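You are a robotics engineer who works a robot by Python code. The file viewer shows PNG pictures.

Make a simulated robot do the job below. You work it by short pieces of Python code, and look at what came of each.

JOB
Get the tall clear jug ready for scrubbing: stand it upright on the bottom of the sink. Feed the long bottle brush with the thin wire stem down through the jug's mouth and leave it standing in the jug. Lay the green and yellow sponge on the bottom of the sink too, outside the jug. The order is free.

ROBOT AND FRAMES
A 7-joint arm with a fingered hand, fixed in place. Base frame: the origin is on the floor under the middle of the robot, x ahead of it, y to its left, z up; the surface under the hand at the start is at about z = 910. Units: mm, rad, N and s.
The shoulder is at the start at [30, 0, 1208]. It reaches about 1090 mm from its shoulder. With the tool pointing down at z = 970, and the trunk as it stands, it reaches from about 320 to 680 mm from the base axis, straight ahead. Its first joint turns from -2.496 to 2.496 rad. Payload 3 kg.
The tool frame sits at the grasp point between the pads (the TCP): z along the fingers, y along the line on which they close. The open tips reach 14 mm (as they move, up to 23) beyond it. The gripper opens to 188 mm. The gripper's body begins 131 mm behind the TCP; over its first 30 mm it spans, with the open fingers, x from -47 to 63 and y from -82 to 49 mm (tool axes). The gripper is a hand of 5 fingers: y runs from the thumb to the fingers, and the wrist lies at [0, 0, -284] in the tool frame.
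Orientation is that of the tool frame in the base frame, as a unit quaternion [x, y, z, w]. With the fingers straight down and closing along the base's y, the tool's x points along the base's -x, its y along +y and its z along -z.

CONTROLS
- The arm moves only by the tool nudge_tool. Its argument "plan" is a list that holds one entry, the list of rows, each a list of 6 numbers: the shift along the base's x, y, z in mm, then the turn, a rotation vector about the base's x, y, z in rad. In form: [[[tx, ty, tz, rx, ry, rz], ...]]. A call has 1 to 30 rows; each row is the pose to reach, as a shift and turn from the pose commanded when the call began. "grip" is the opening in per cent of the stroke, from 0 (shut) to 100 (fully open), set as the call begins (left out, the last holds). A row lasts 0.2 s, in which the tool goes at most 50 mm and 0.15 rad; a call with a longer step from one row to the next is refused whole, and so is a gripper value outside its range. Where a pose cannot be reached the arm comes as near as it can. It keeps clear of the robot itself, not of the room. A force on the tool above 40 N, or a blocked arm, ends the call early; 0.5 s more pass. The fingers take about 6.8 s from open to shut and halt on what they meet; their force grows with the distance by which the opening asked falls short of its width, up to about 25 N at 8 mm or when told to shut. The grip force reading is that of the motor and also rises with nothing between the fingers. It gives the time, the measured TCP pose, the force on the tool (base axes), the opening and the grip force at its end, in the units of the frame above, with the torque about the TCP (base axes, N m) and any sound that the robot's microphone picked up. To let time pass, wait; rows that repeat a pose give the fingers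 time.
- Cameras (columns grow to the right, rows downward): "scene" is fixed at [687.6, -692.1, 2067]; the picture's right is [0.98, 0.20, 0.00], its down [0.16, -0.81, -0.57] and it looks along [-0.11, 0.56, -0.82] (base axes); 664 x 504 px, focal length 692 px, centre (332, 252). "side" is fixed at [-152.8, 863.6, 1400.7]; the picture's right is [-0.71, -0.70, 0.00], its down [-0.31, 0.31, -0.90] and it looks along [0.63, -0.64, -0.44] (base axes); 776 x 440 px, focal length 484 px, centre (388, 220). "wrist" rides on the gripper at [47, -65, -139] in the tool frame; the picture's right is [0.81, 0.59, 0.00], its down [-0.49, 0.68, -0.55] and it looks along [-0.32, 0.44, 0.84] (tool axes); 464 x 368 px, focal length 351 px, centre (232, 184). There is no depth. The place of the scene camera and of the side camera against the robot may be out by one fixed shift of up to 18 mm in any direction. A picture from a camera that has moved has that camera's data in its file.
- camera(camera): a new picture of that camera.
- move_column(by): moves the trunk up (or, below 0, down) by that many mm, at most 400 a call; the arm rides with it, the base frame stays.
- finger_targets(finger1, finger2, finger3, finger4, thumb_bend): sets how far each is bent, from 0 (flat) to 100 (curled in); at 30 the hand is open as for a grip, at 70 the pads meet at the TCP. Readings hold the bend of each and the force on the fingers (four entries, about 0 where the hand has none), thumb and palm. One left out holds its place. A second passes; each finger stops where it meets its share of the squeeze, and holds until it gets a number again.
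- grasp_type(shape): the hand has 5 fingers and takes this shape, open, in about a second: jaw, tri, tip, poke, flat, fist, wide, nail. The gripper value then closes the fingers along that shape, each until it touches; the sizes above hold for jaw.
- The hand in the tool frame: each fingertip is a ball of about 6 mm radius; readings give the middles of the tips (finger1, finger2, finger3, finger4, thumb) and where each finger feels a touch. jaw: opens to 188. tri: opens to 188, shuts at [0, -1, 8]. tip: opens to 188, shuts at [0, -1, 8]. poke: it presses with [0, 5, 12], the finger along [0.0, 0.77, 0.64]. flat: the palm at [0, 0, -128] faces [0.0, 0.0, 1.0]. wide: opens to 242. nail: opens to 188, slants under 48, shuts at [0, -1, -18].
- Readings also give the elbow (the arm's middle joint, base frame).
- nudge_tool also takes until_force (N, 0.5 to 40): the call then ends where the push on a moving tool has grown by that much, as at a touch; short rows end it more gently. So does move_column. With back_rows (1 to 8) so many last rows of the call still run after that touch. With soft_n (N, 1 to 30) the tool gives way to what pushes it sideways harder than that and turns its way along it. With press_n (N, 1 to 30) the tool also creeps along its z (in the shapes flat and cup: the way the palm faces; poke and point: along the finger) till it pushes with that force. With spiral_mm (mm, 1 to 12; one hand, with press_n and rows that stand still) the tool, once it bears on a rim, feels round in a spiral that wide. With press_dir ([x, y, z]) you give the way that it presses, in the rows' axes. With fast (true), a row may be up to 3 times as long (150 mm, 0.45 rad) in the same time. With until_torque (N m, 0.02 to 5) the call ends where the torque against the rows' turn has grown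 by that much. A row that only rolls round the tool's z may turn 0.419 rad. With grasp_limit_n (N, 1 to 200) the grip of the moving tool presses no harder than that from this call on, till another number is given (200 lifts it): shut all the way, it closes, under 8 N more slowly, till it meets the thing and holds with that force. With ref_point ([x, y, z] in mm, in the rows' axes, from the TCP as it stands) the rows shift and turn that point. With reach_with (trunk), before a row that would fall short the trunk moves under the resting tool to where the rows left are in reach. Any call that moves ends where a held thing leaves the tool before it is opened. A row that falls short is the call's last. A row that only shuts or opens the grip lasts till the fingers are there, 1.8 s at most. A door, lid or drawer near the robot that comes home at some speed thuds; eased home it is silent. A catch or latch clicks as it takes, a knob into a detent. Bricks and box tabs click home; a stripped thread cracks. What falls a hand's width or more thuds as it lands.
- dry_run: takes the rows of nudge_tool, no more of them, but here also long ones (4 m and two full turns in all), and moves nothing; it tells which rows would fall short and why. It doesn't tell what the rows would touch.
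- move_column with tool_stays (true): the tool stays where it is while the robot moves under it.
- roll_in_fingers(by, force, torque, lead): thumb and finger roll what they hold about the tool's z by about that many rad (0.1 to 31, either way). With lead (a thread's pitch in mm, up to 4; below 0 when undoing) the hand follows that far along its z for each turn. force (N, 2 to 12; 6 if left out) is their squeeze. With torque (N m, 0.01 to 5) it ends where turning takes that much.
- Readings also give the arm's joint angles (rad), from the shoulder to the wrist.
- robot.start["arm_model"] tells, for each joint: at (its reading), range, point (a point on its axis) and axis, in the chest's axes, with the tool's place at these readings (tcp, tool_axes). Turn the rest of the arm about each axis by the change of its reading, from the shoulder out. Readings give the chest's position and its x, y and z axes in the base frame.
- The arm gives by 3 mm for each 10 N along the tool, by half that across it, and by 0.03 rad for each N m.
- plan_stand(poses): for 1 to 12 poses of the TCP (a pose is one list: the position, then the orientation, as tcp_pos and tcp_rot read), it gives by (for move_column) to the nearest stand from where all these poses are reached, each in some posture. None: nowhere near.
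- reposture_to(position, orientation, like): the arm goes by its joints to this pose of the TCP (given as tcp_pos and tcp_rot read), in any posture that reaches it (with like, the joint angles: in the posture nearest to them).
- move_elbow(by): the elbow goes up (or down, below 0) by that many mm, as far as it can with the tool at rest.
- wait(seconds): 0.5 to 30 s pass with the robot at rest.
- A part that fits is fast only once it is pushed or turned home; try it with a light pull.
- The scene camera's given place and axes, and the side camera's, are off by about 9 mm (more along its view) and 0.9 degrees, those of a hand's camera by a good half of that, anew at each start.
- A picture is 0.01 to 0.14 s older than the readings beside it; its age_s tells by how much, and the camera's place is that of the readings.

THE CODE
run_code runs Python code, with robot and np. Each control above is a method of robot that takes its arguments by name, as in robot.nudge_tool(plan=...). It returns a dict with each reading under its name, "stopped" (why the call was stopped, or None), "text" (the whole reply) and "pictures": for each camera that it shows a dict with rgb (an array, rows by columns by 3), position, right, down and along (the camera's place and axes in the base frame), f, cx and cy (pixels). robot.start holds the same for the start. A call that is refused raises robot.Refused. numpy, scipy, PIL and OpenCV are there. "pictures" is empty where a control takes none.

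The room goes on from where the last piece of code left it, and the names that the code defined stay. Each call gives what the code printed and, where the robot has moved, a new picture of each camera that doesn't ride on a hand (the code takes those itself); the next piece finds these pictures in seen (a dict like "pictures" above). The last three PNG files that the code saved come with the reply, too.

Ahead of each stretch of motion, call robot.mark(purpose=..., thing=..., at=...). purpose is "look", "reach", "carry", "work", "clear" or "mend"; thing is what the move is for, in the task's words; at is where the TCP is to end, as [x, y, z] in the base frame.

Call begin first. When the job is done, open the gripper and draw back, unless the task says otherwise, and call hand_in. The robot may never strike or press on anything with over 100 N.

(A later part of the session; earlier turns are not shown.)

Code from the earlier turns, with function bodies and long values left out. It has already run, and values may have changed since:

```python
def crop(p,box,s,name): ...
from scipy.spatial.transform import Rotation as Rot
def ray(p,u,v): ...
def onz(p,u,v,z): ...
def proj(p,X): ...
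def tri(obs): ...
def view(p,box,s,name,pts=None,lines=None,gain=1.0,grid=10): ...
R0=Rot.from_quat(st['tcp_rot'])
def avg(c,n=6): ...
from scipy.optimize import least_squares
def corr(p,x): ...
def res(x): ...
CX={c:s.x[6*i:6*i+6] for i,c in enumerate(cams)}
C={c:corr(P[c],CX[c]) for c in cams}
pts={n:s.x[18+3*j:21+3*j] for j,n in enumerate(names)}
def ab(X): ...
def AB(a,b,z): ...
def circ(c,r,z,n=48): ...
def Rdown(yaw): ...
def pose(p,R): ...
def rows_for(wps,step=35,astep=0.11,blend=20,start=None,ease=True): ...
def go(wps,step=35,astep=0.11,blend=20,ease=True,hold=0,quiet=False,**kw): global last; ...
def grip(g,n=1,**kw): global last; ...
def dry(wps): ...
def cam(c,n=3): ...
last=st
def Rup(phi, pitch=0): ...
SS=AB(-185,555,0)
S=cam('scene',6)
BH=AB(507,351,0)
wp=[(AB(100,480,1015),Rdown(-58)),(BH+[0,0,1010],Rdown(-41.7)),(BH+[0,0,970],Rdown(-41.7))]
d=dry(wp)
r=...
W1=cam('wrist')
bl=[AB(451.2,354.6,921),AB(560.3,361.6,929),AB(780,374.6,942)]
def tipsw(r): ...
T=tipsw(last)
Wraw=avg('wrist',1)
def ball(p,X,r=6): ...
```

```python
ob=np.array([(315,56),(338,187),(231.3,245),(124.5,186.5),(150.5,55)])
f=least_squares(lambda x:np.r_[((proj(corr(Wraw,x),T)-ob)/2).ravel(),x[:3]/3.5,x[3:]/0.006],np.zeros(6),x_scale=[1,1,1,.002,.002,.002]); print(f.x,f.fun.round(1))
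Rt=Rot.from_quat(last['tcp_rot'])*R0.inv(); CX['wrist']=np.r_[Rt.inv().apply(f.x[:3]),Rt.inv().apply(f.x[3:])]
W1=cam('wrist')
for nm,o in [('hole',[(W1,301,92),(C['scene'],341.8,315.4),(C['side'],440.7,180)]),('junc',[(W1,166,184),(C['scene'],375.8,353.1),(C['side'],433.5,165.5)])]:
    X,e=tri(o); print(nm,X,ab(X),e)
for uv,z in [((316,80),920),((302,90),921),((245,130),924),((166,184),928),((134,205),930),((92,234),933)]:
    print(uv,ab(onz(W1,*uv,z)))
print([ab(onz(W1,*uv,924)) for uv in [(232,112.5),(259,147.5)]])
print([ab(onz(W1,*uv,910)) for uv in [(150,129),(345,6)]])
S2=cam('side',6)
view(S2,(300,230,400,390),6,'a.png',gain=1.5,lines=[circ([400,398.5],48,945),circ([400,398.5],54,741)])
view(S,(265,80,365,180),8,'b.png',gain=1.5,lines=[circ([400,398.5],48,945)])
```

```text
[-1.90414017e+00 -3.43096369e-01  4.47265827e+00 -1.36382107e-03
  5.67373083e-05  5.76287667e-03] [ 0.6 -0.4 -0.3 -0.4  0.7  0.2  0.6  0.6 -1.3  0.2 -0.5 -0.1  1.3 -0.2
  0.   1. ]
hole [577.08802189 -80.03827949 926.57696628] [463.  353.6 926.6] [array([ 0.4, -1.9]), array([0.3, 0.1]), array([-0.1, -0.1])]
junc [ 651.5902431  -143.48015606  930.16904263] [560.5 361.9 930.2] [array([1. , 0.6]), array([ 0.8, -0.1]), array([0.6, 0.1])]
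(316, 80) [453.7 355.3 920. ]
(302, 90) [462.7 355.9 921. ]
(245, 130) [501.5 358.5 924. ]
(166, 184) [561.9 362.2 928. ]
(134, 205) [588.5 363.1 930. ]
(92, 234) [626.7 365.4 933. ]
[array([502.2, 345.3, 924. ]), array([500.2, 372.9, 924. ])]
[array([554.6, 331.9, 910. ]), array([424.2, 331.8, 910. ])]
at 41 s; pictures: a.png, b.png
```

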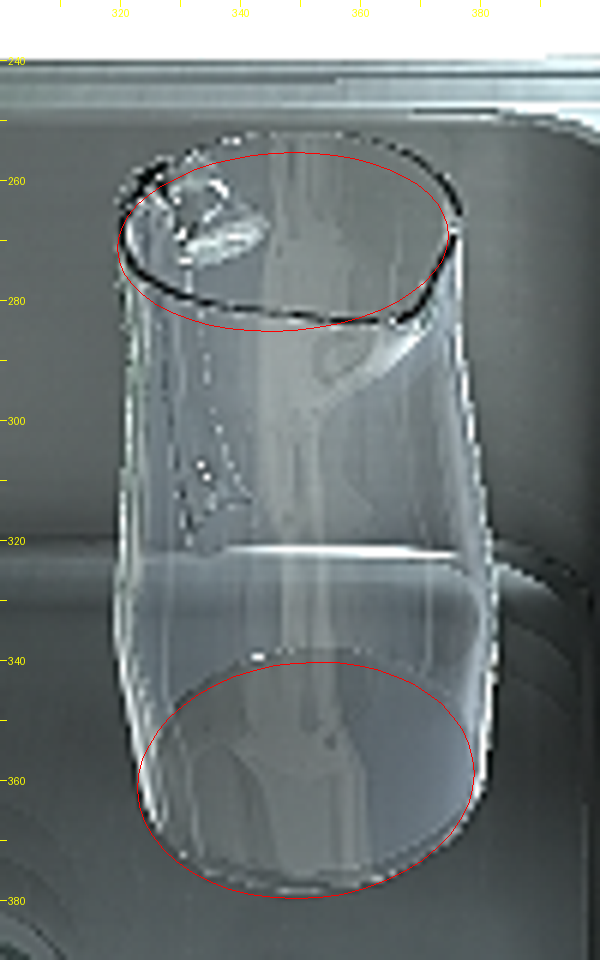

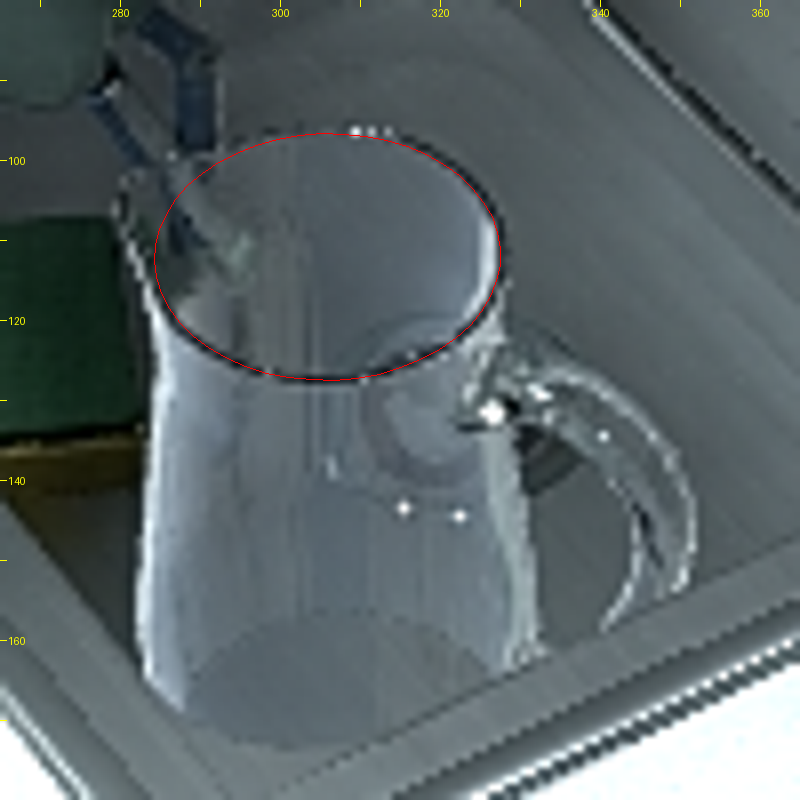

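```python
JR=np.array([400.5,396,948])
RB=Rdown(-41.7)*Rot.from_euler('y',-4,degrees=True); print(RB.as_matrix().round(3))
BH=AB(505,351.5,929.3)
assert RB.as_matrix()[2,0]<0
r=go([(BH,RB)],step=12,grip=46)
W2=cam('wrist')
bl=[AB(453.7,355.3,919),AB(561,362,930),AB(780,374.6,948)]
view(W2,(0,0,464,368),2.5,'c.png',gain=1.5,grid=20,lines=[bl],pts=bl+[AB(463,353.6,926.6)])
view(cam('side'),(380,110,490,220),7,'a.png',gain=1.1)
```

```text
[[-0.745  0.665  0.052]
 [ 0.664  0.747 -0.046]
 [-0.07   0.    -0.998]]
clock: 43.0
tcp_pos: [606.9, -111.5, 930.2]
tcp_rot: [0.355, 0.934, -0.01, 0.033]
ft_force: [0.6, 0.1, 0.2]
ft_torque: [0.04, -0.02, 0.02]
gripper_width: 86.4
gripper_force: 0.1
shape: jaw
bend: [52.0, 51.0, 51.0, 52.0, 51.0]
finger forces: [0.0, 0.0, 0.0, 0.0, 0.1, 0.0]
fingertips: [[46.7, -14.8, 7.7], [29.2, 39.9, 8.4], [-28.7, 40.0, 7.9], [-47.0, -15.8, 7.0], [-0.2, -49.3, 7.1]]
joint angles: [-0.264, 0.459, 0.321, 0.183, -0.173, 0.311, -1.121]
elbow: [438.4, -50.1, 1377.4]
joints allow a turn about the tool's z of: [4.189, -2.094]
trunk travel left (down, up): [-317.0, 173.0]
chest position: [0.7, -0.6, 1291.7]
chest axes: [[1.0, 0.0, -0.0002], [0.0, 1.0, 0.0001], [0.0002, -0.0001, 1.0]]
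at 43 s; pictures: scene, side, c.png, a.png
```

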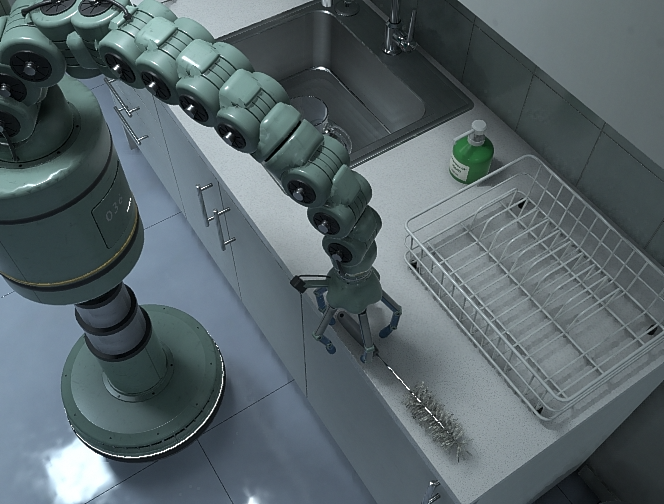

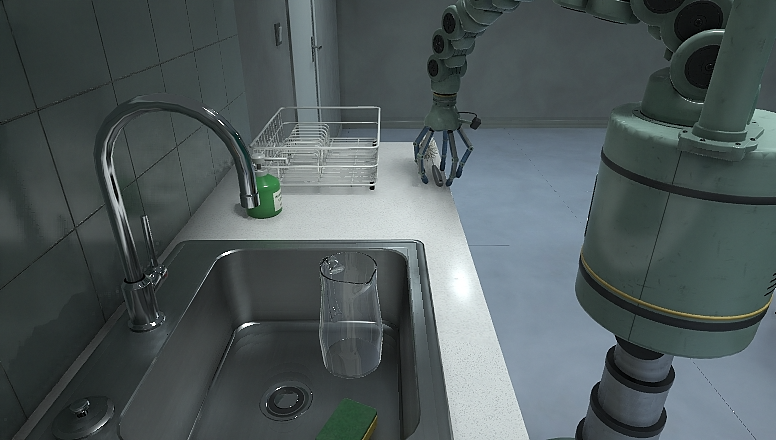

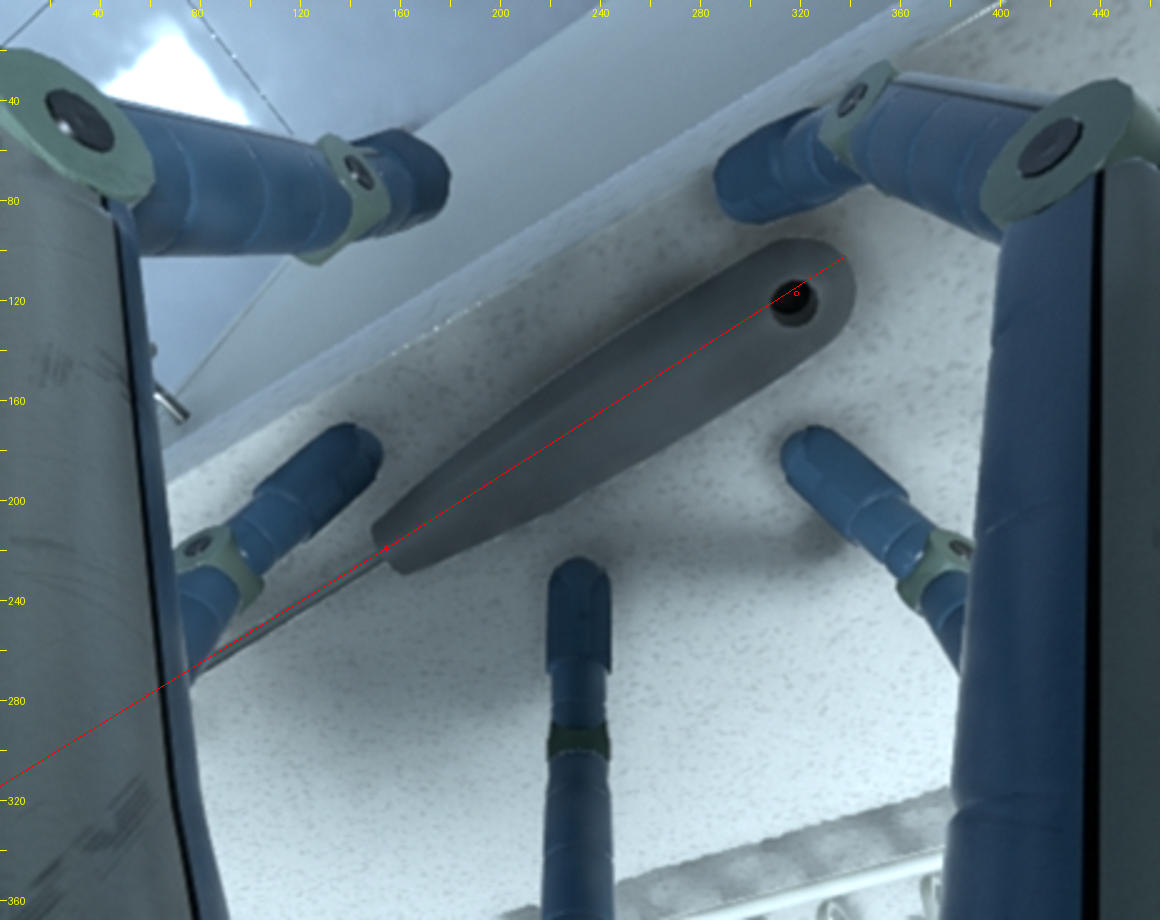

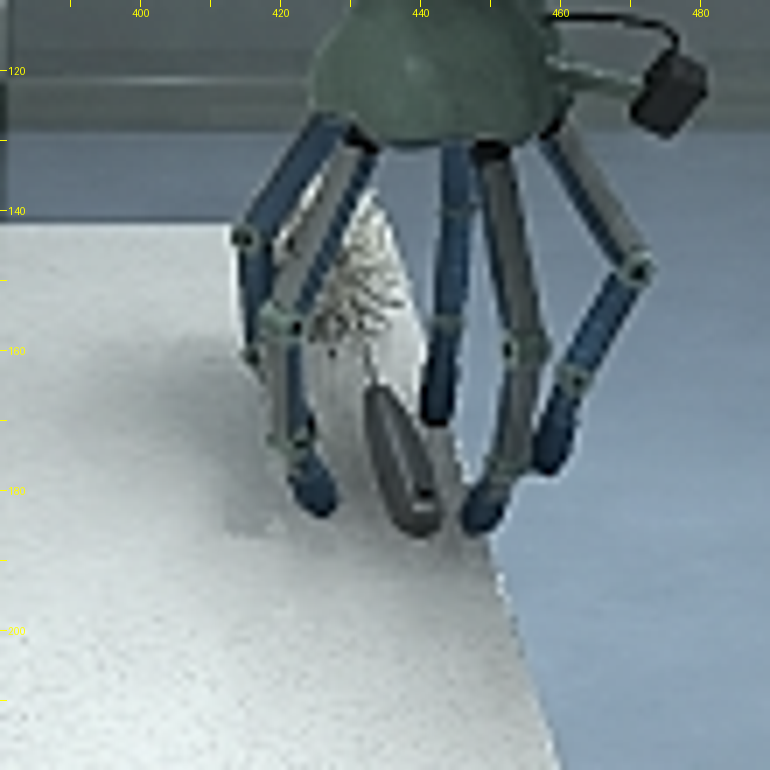

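```python
for nm,o in [('hole',[(W1,301,92),(W2,317.5,121),(C['scene'],341.8,315.4),(C['side'],440.7,180)]),('junc',[(W1,166,184),(W2,155,220.5),(C['scene'],375.8,353.1),(C['side'],433.5,165.5)])]:
    X,e=tri(o); print(nm,X,ab(X),e)
BH=AB(505,351.5,927.8)
r=go([(BH,RB)],step=12,ease=False,hold=10,grip=0,grasp_limit_n=18)
W3=cam('wrist')
view(W3,(0,0,464,368),2.5,'c.png',gain=1.5,grid=20,lines=[bl],pts=bl+[AB(463,353.6,926.6)])
view(cam('side'),(380,110,490,220),7,'a.png',gain=1.1)
```

```text
hole [577.46878537 -80.13506663 926.85046361] [463.4 353.8 926.9] [array([ 0.1, -1.1]), array([ 0.6, -2.6]), array([0.5, 0.1]), array([-0.2, -0.3])]
junc [ 651.70332068 -143.47137877  930.38284962] [560.6 362.  930.4] [array([0.9, 1. ]), array([ 0.1, -1. ]), array([ 0.8, -0.1]), array([0.6, 0.1])]
clock: 45.6
tcp_pos: [606.7, -111.3, 928.7]
tcp_rot: [0.355, 0.934, -0.01, 0.033]
ft_force: [0.6, -0.7, -0.1]
mean force: [-0.1, 0.09, -0.21]
ft_torque: [-0.05, -0.01, -0.05]
gripper_width: 22.7
gripper_force: 0.0
shape: jaw
bend: [66.0, 59.0, 60.0, 66.0, 67.0]
finger forces: [1.1, 1.0, 1.1, 1.4, 0.0, 0.0]
fingertips: [[14.2, -5.2, 8.0], [18.3, 27.0, 8.3], [-18.1, 24.3, 7.9], [-14.5, -5.3, 8.3], [-0.7, -12.9, 7.4]]
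touch: [[15.4, 0.1, 4.7], [20.1, 22.9, 4.9], [-18.1, 20.0, 6.0], [-16.8, 0.1, 4.5], -]
joint angles: [-0.264, 0.459, 0.321, 0.183, -0.171, 0.311, -1.121]
elbow: [438.5, -49.9, 1377.2]
joints allow a turn about the tool's z of: [4.189, -2.094]
trunk travel left (down, up): [-317.0, 173.0]
chest position: [0.5, -0.5, 1291.7]
chest axes: [[1.0, 0.0, 0.0], [0.0, 1.0, 0.0], [0.0, 0.0, 1.0]]
at 49 s; pictures: scene, side, c.png, a.png
```

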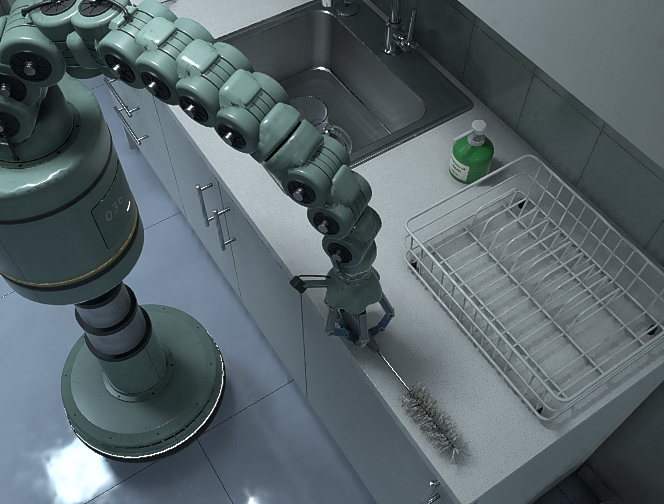

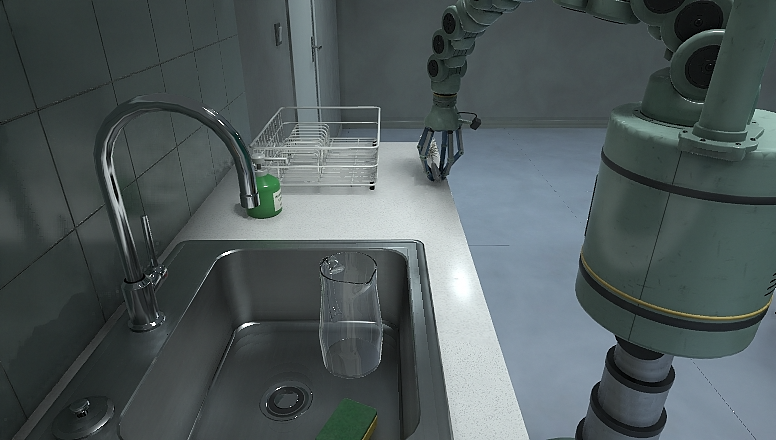

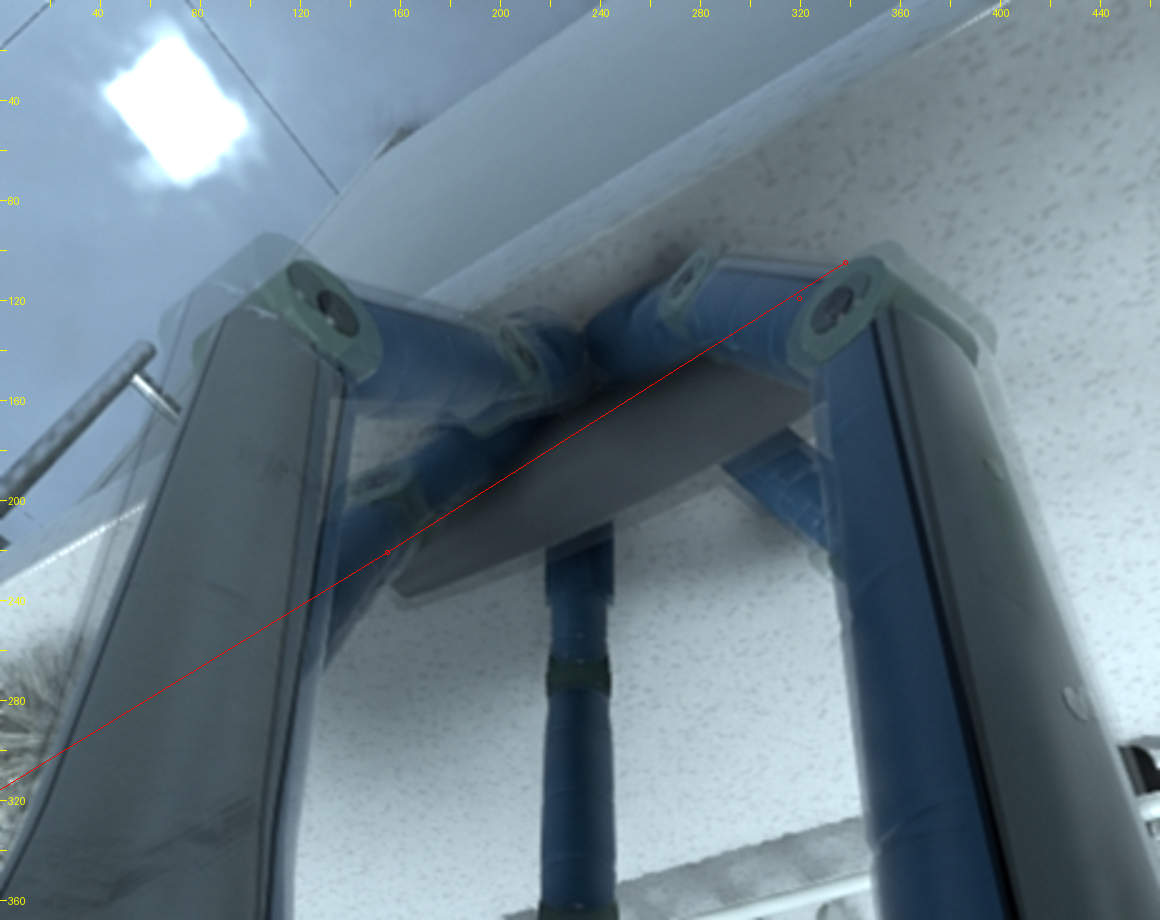

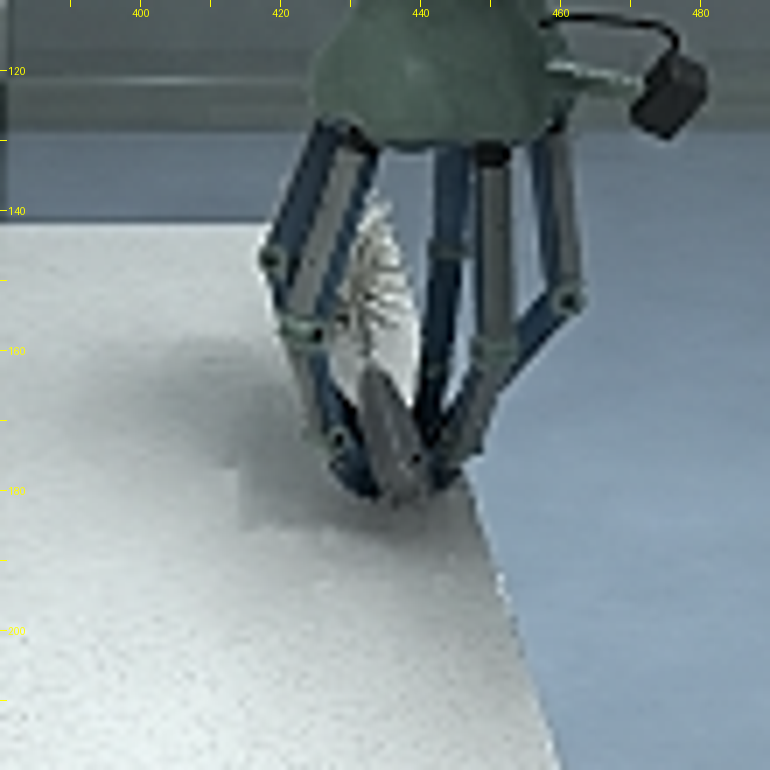

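```python
r=robot.camera(camera='wrist'); print(r['text'])
if 'finger forces' not in r:
    last=robot.wait(seconds=0.5); print(last['text'])
W3=cam('wrist')
view(W3,(0,0,464,368),2.5,'c.png',gain=1.7,grid=20,lines=[bl],pts=bl+[AB(463,353.6,926.6)])
view(cam('side'),(400,120,480,200),10,'a.png',gain=1.3)
view(cam('scene'),(300,260,490,480),4.5,'b.png',gain=1.3,lines=[bl])
```

```text
taken
clock: 51.5
tcp_pos: [606.6, -111.3, 928.6]
tcp_rot: [0.355, 0.934, -0.011, 0.033]
ft_force: [-0.2, 0.6, -0.3]
mean force: [-0.4, -0.1, 0.19]
ft_torque: [0.02, 0.0, -0.04]
gripper_width: 14.8
gripper_force: 3.0
shape: jaw
bend: [69.0, 62.0, 63.0, 69.0, 69.0]
finger forces: [0.0, 0.0, 0.5, 0.1, 0.0, 0.0]
fingertips: [[8.6, -3.7, 6.9], [15.3, 19.9, 5.7], [-13.0, 18.0, 5.9], [-8.9, -3.2, 8.2], [0.6, -5.8, 5.2]]
touch: [-, -, [-15.0, 16.3, -1.4], -, -]
joint angles: [-0.264, 0.459, 0.321, 0.183, -0.171, 0.311, -1.121]
elbow: [438.5, -49.9, 1377.2]
trunk travel left (down, up): [-317.0, 173.0]
chest position: [0.5, -0.5, 1291.7]
chest axes: [[1.0, 0.0, 0.0], [0.0, 1.0, 0.0], [0.0, 0.0, 1.0]]
at 56 s; pictures: scene, side, c.png, a.png, b.png
```

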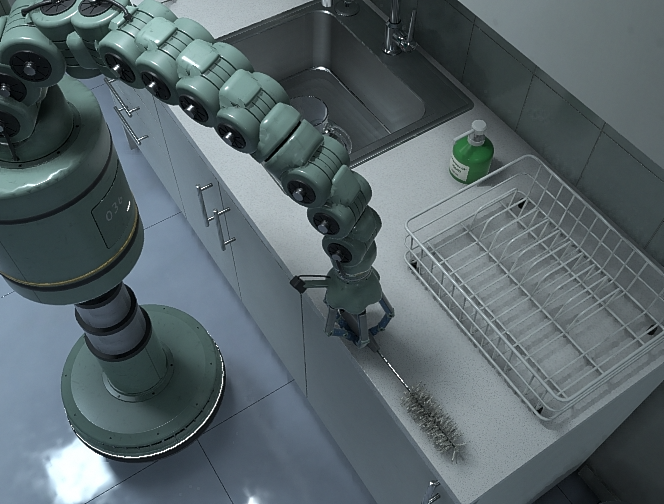

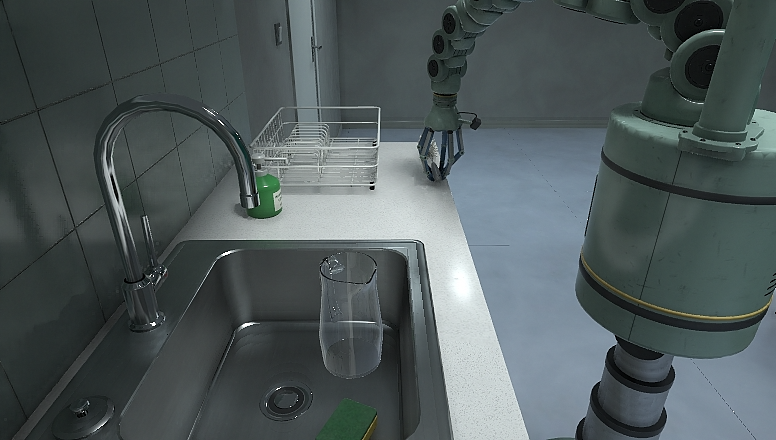

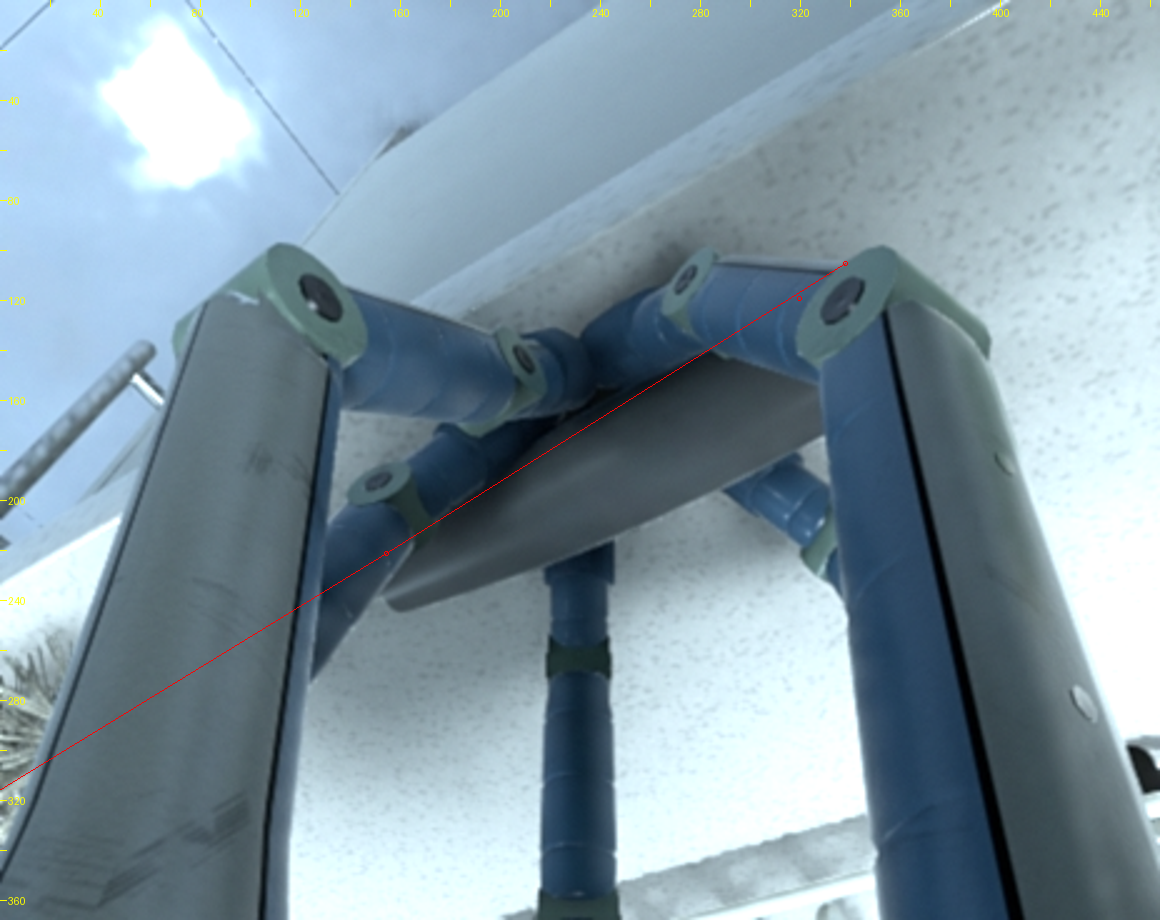

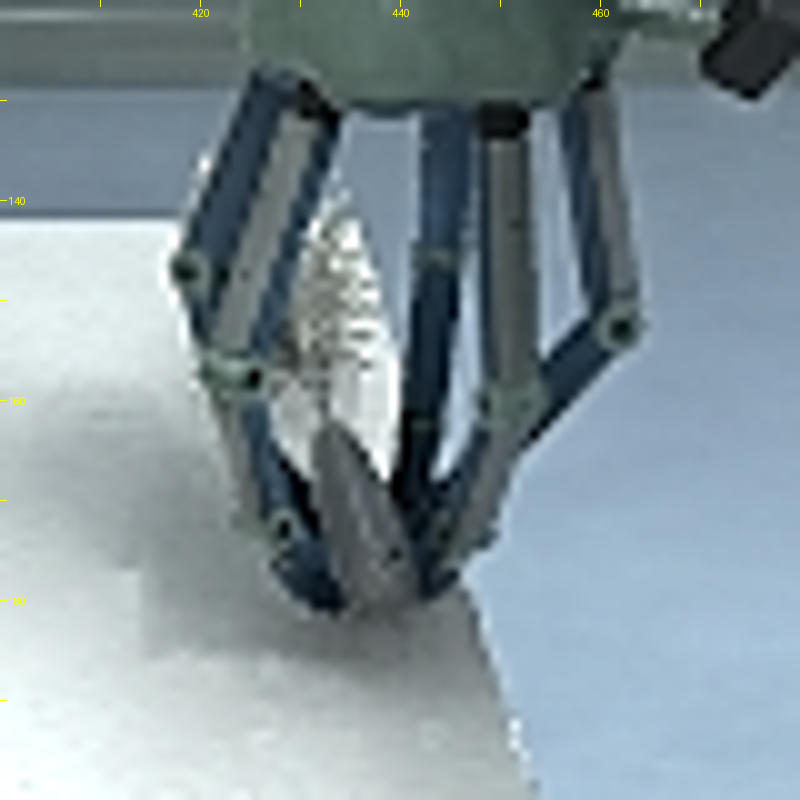

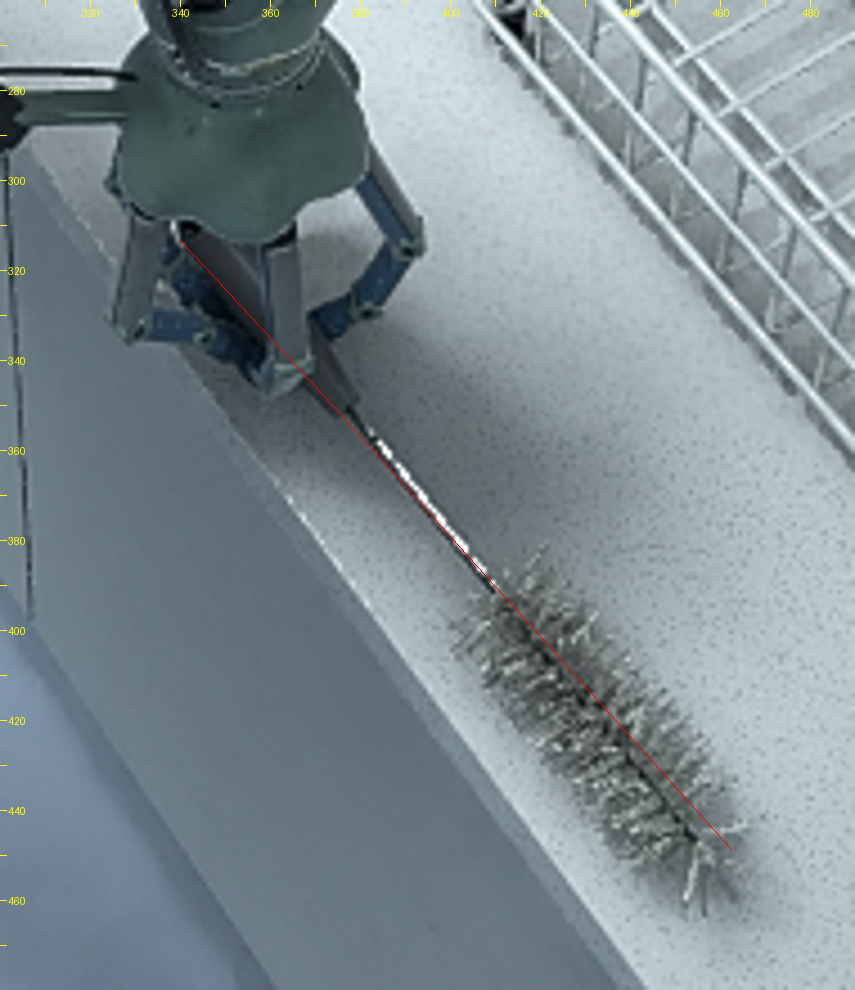

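```python
robot.mark(purpose='mend',thing='long bottle brush',at=list(map(float,AB(505,351.5,931))))
last=robot.finger_targets(finger1=50,finger2=57,finger3=57,finger4=50,thumb_bend=65); print(last['text'])
W4=cam('wrist',1)
W4=cam('wrist',2)
view(W4,(0,0,464,368),2.5,'c.png',gain=1.7,grid=20,lines=[bl],pts=bl+[AB(463,353.6,926.6)])
view(cam('side'),(400,120,480,200),10,'a.png',gain=1.3)
view(cam('scene'),(300,260,490,480),4.5,'b.png',gain=1.3,lines=[bl])
```

```text
clock: 57.6
tcp_pos: [606.7, -111.3, 928.9]
tcp_rot: [0.355, 0.934, -0.01, 0.033]
ft_force: [0.1, -0.5, 0.5]
mean force: [-0.13, -0.13, 0.13]
ft_torque: [-0.01, 0.01, -0.01]
gripper_width: 27.5
gripper_force: 0.0
shape: fingers
bend: [54.0, 56.0, 56.0, 55.0, 65.0]
finger forces: [0.1, 0.0, 0.1, 0.0, 0.0, 0.0]
fingertips: [[41.6, -14.3, 8.3], [22.7, 32.0, 7.5], [-23.0, 32.2, 7.4], [-40.0, -12.3, 8.6], [0.5, -18.5, 7.9]]
joint angles: [-0.264, 0.459, 0.321, 0.183, -0.171, 0.311, -1.121]
elbow: [438.5, -49.9, 1377.2]
trunk travel left (down, up): [-317.0, 173.0]
chest position: [0.5, -0.5, 1291.7]
chest axes: [[1.0, 0.0, 0.0], [0.0, 1.0, 0.0], [0.0, 0.0, 1.0]]
at 58 s; pictures: scene, side, c.png, a.png, b.png
```

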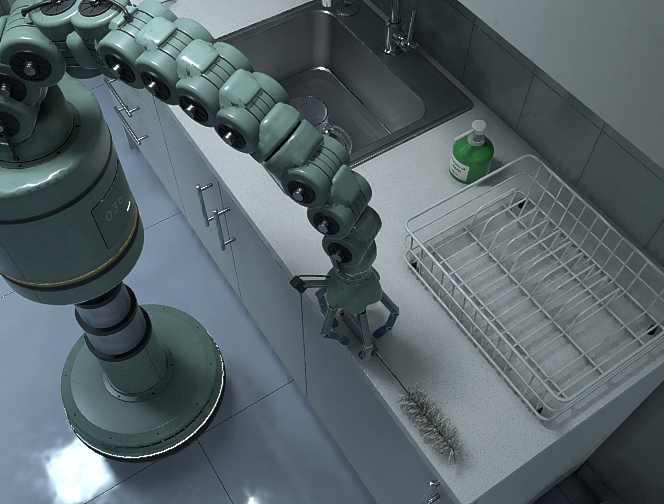

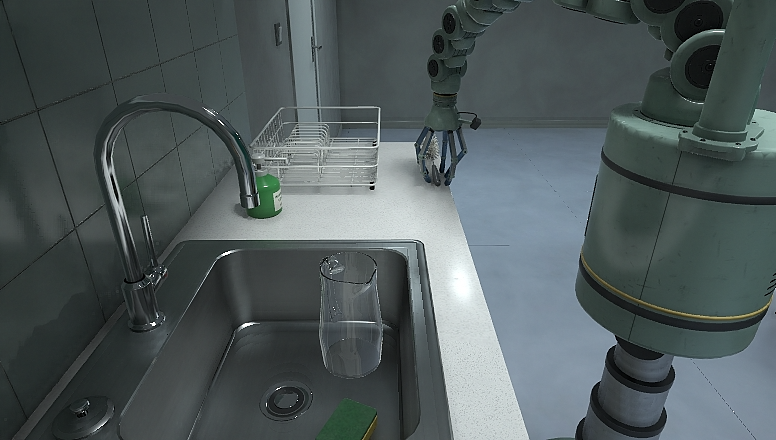

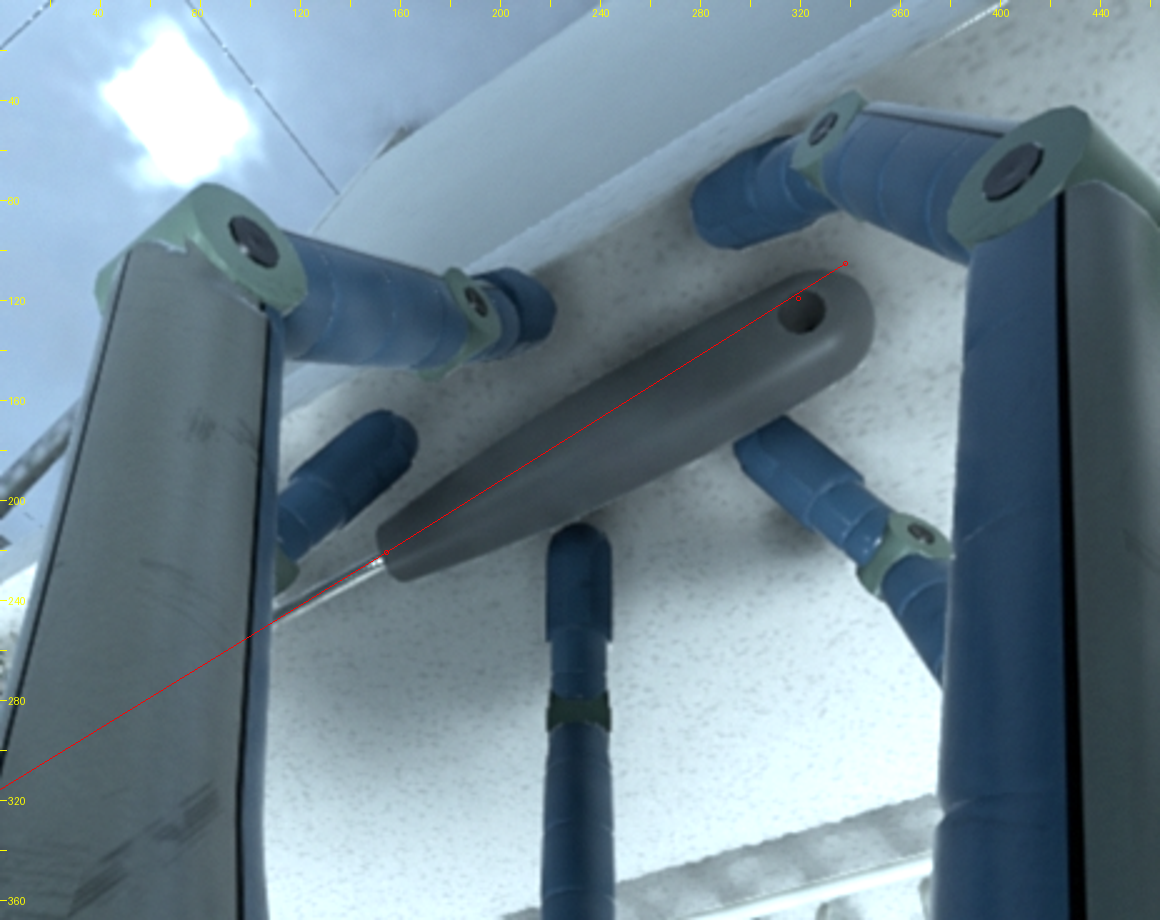

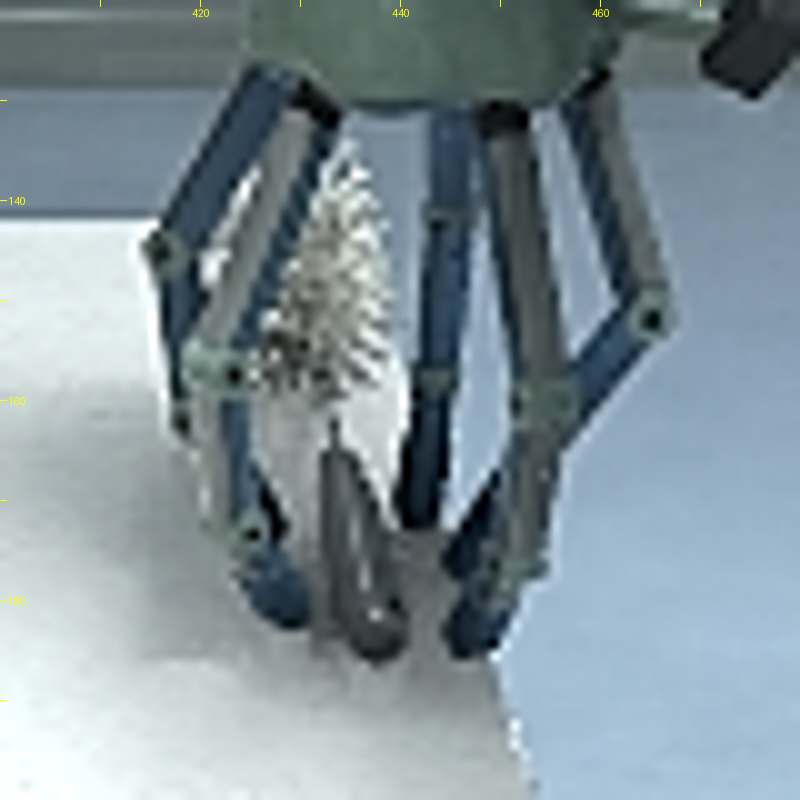

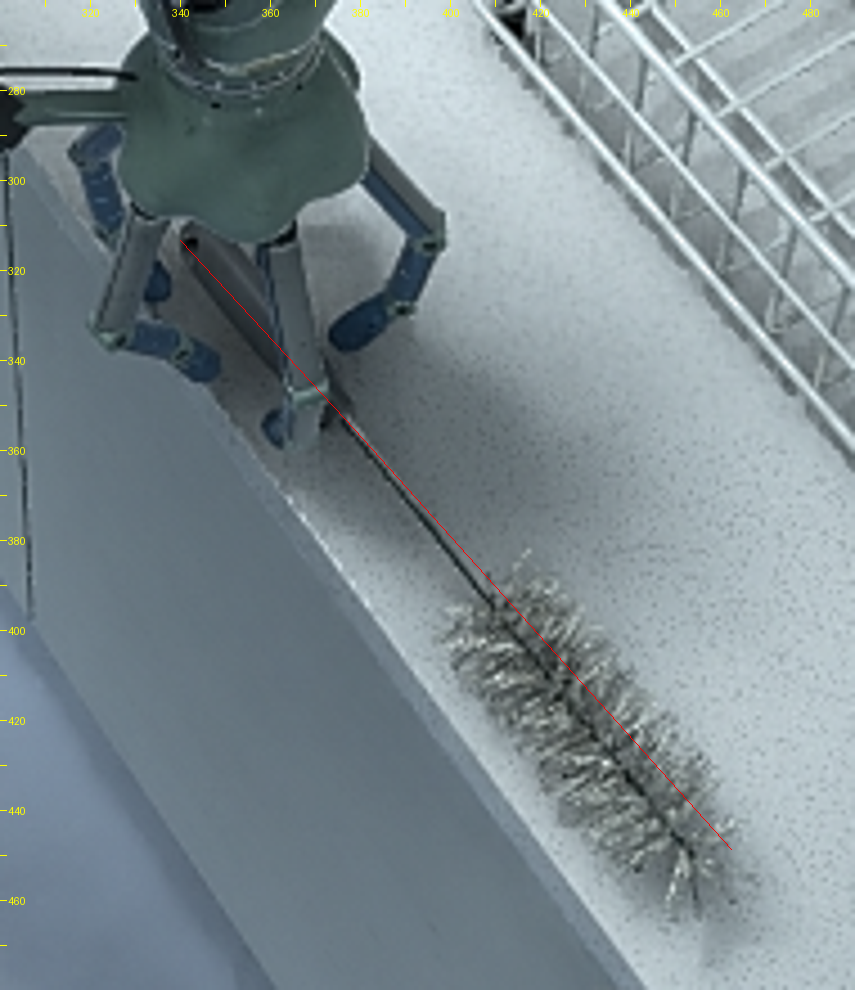

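```python
Sc=cam('scene',4); Sd=cam('side',4)
def plane(p,a,b):
    o,d1=ray(p,*a);_,d2=ray(p,*b);n=np.cross(d1,d2);return o,n/np.linalg.norm(n)
Xj,e=tri([(W4,154.5,223.5),(Sc,375.5,352.5),(Sd,433.4,165.3)]); print(ab(Xj),e)
Xe,e=tri([(W4,327,131),(Sc,344,314.7),(Sd,437.3,182.5)]); print(ab(Xe),e)
print('end radius',22.5/351*np.linalg.norm(Xe-W4['position']))
Xh,e=tri([(Sc,454,450),(Sd,431,140)]); print(ab(Xh),e)
u=(Xj-Xe)/np.linalg.norm(Xj-Xe); print(np.degrees(np.arcsin(u[2])),np.degrees(np.arctan2(u[1],u[0])))
Rt=Rot.from_quat(last['tcp_rot']); tp=np.array(last['tcp_pos'])
print('tool',Rt.inv().apply(Xe-tp),Rt.inv().apply(Xj-tp))
for uv in [(152,211),(200,173.5),(250,142.5),(300,115.5),(163,232.5),(220,211),(280,183.5),(335,153)]:
    o,d=ray(W4,*uv); n=np.cross(d,u); n/=np.linalg.norm(n); s_=np.linalg.lstsq(np.c_[d,-u],Xe-o,rcond=None)[0][1]; print(uv,round(s_,1),round((Xe-o)@n,1))
view(Sd,(415,150,460,195),20,'a.png',gain=1.5,lines=[ball(Sd,t) for t in tipsw(last)]+[ball(Sd,Xe,10)],pts=[Xj],grid=5)
```

```text
[560.  362.2 931.5] [array([ 1.4, -0.9]), array([ 1.1, -0.2]), array([ 0.7, -0. ])]
[461.6 361.6 920.5] [array([ 0.7, -4.9]), array([ 1.2, -0.2]), array([ 0.2, -0.3])]
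end radius 10.73204717030358
[772.2 358.6 940.5] [array([-3. ,  1.5]), array([-1.6, -0.6])]
6.4001128248019015 -44.88372555997324
tool [44.29771062 11.70268085  5.44227005] [-54.44321479   6.14224423   1.16193212]
(152, 211) 97.5 -6.3
(200, 173.5) 64.1 -10.6
(250, 142.5) 34.6 -11.4
(300, 115.5) 8.4 -10.5
(163, 232.5) 98.1 6.4
(220, 211) 64.6 10.6
(280, 183.5) 31.6 12.7
(335, 153) 3.0 12.3
at 58 s; pictures: a.png
```

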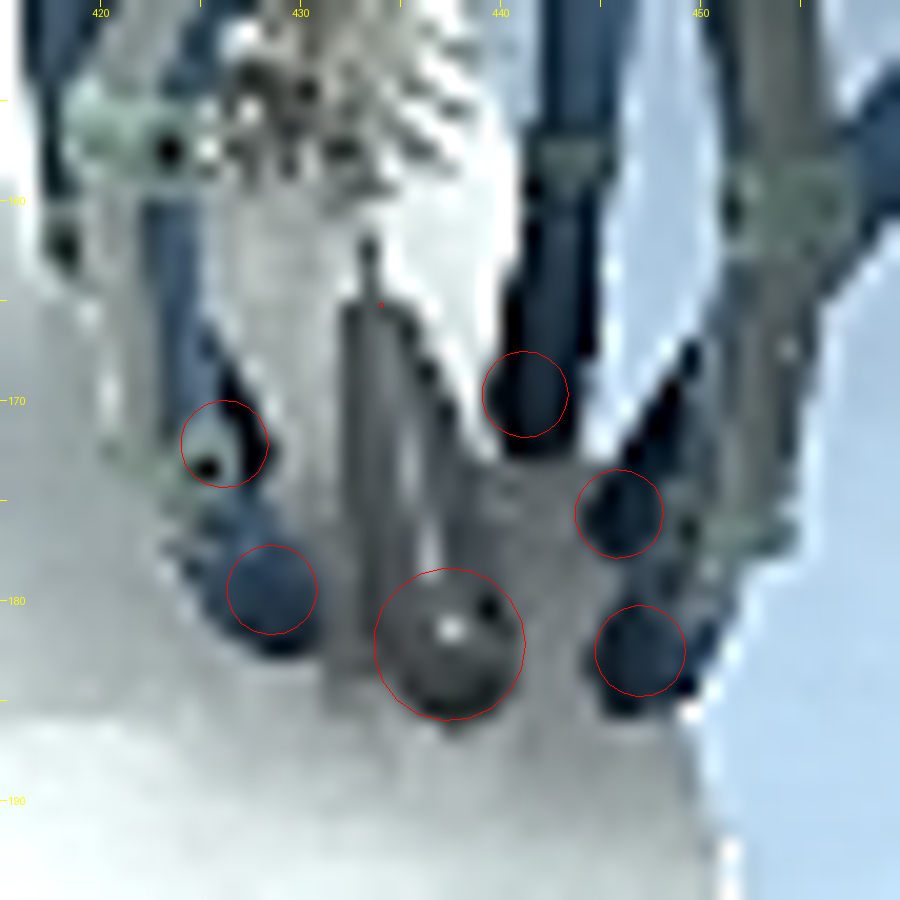

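```python
RB=Rdown(-45.3)*Rot.from_euler('y',-5.5,degrees=True)
BH=AB(503,351.2,932.0)
r=go([(BH,RB)],step=3,ease=False,quiet=True); print(ab(r['tcp_pos']),tipsw(r).round(1))
last=robot.finger_targets(finger2=62,finger3=62,thumb_bend=73); print(last['text'])
W5=cam('wrist',1)
view(W5,(0,0,464,368),2.5,'c.png',gain=1.7,grid=20,lines=[[Xe,Xj]])
Sd=cam('side',4)
view(Sd,(415,150,460,195),20,'a.png',gain=1.5,lines=[ball(Sd,t) for t in tipsw(last)]+[ball(Sd,Xe,10)],pts=[Xj],grid=5)
```

```text
[504.4 352.5 931.2] [[ 559.6  -85.5  919.4]
 [ 612.9  -72.1  921.7]
 [ 644.9 -104.4  926. ]
 [ 630.4 -157.7  928.6]
 [ 593.1 -122.5  924.7]]
clock: 59.7
tcp_pos: [604.6, -110.6, 932.1]
tcp_rot: [0.385, 0.922, -0.019, 0.044]
ft_force: [-1.3, -0.8, 2.1]
mean force: [-0.37, 0.15, 1.18]
ft_torque: [0.0, -0.02, 0.02]
gripper_width: 37.4
gripper_force: 10.8
shape: fingers
bend: [50.0, 61.0, 61.0, 50.0, 70.0]
finger forces: [0.0, 5.5, 5.2, 0.0, 11.5, 0.0]
fingertips: [[50.6, -15.4, 7.1], [16.0, 22.2, 8.6], [-16.0, 21.6, 8.0], [-50.9, -15.5, 7.3], [-0.1, -3.3, 6.9]]
touch: [-, [16.2, 18.1, 7.1], [-15.8, 18.8, 6.7], -, [0.0, 0.1, 8.3]]
joint angles: [-0.337, 0.45, 0.367, 0.19, -0.237, 0.3, -1.031]
elbow: [433.9, -41.7, 1385.5]
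trunk travel left (down, up): [-317.0, 173.0]
chest position: [-0.6, 0.3, 1293.6]
chest axes: [[1.0, 0.0, 0.0001], [0.0, 1.0, 0.0], [-0.0001, 0.0, 1.0]]
at 60 s; pictures: scene, side, c.png, a.png
```

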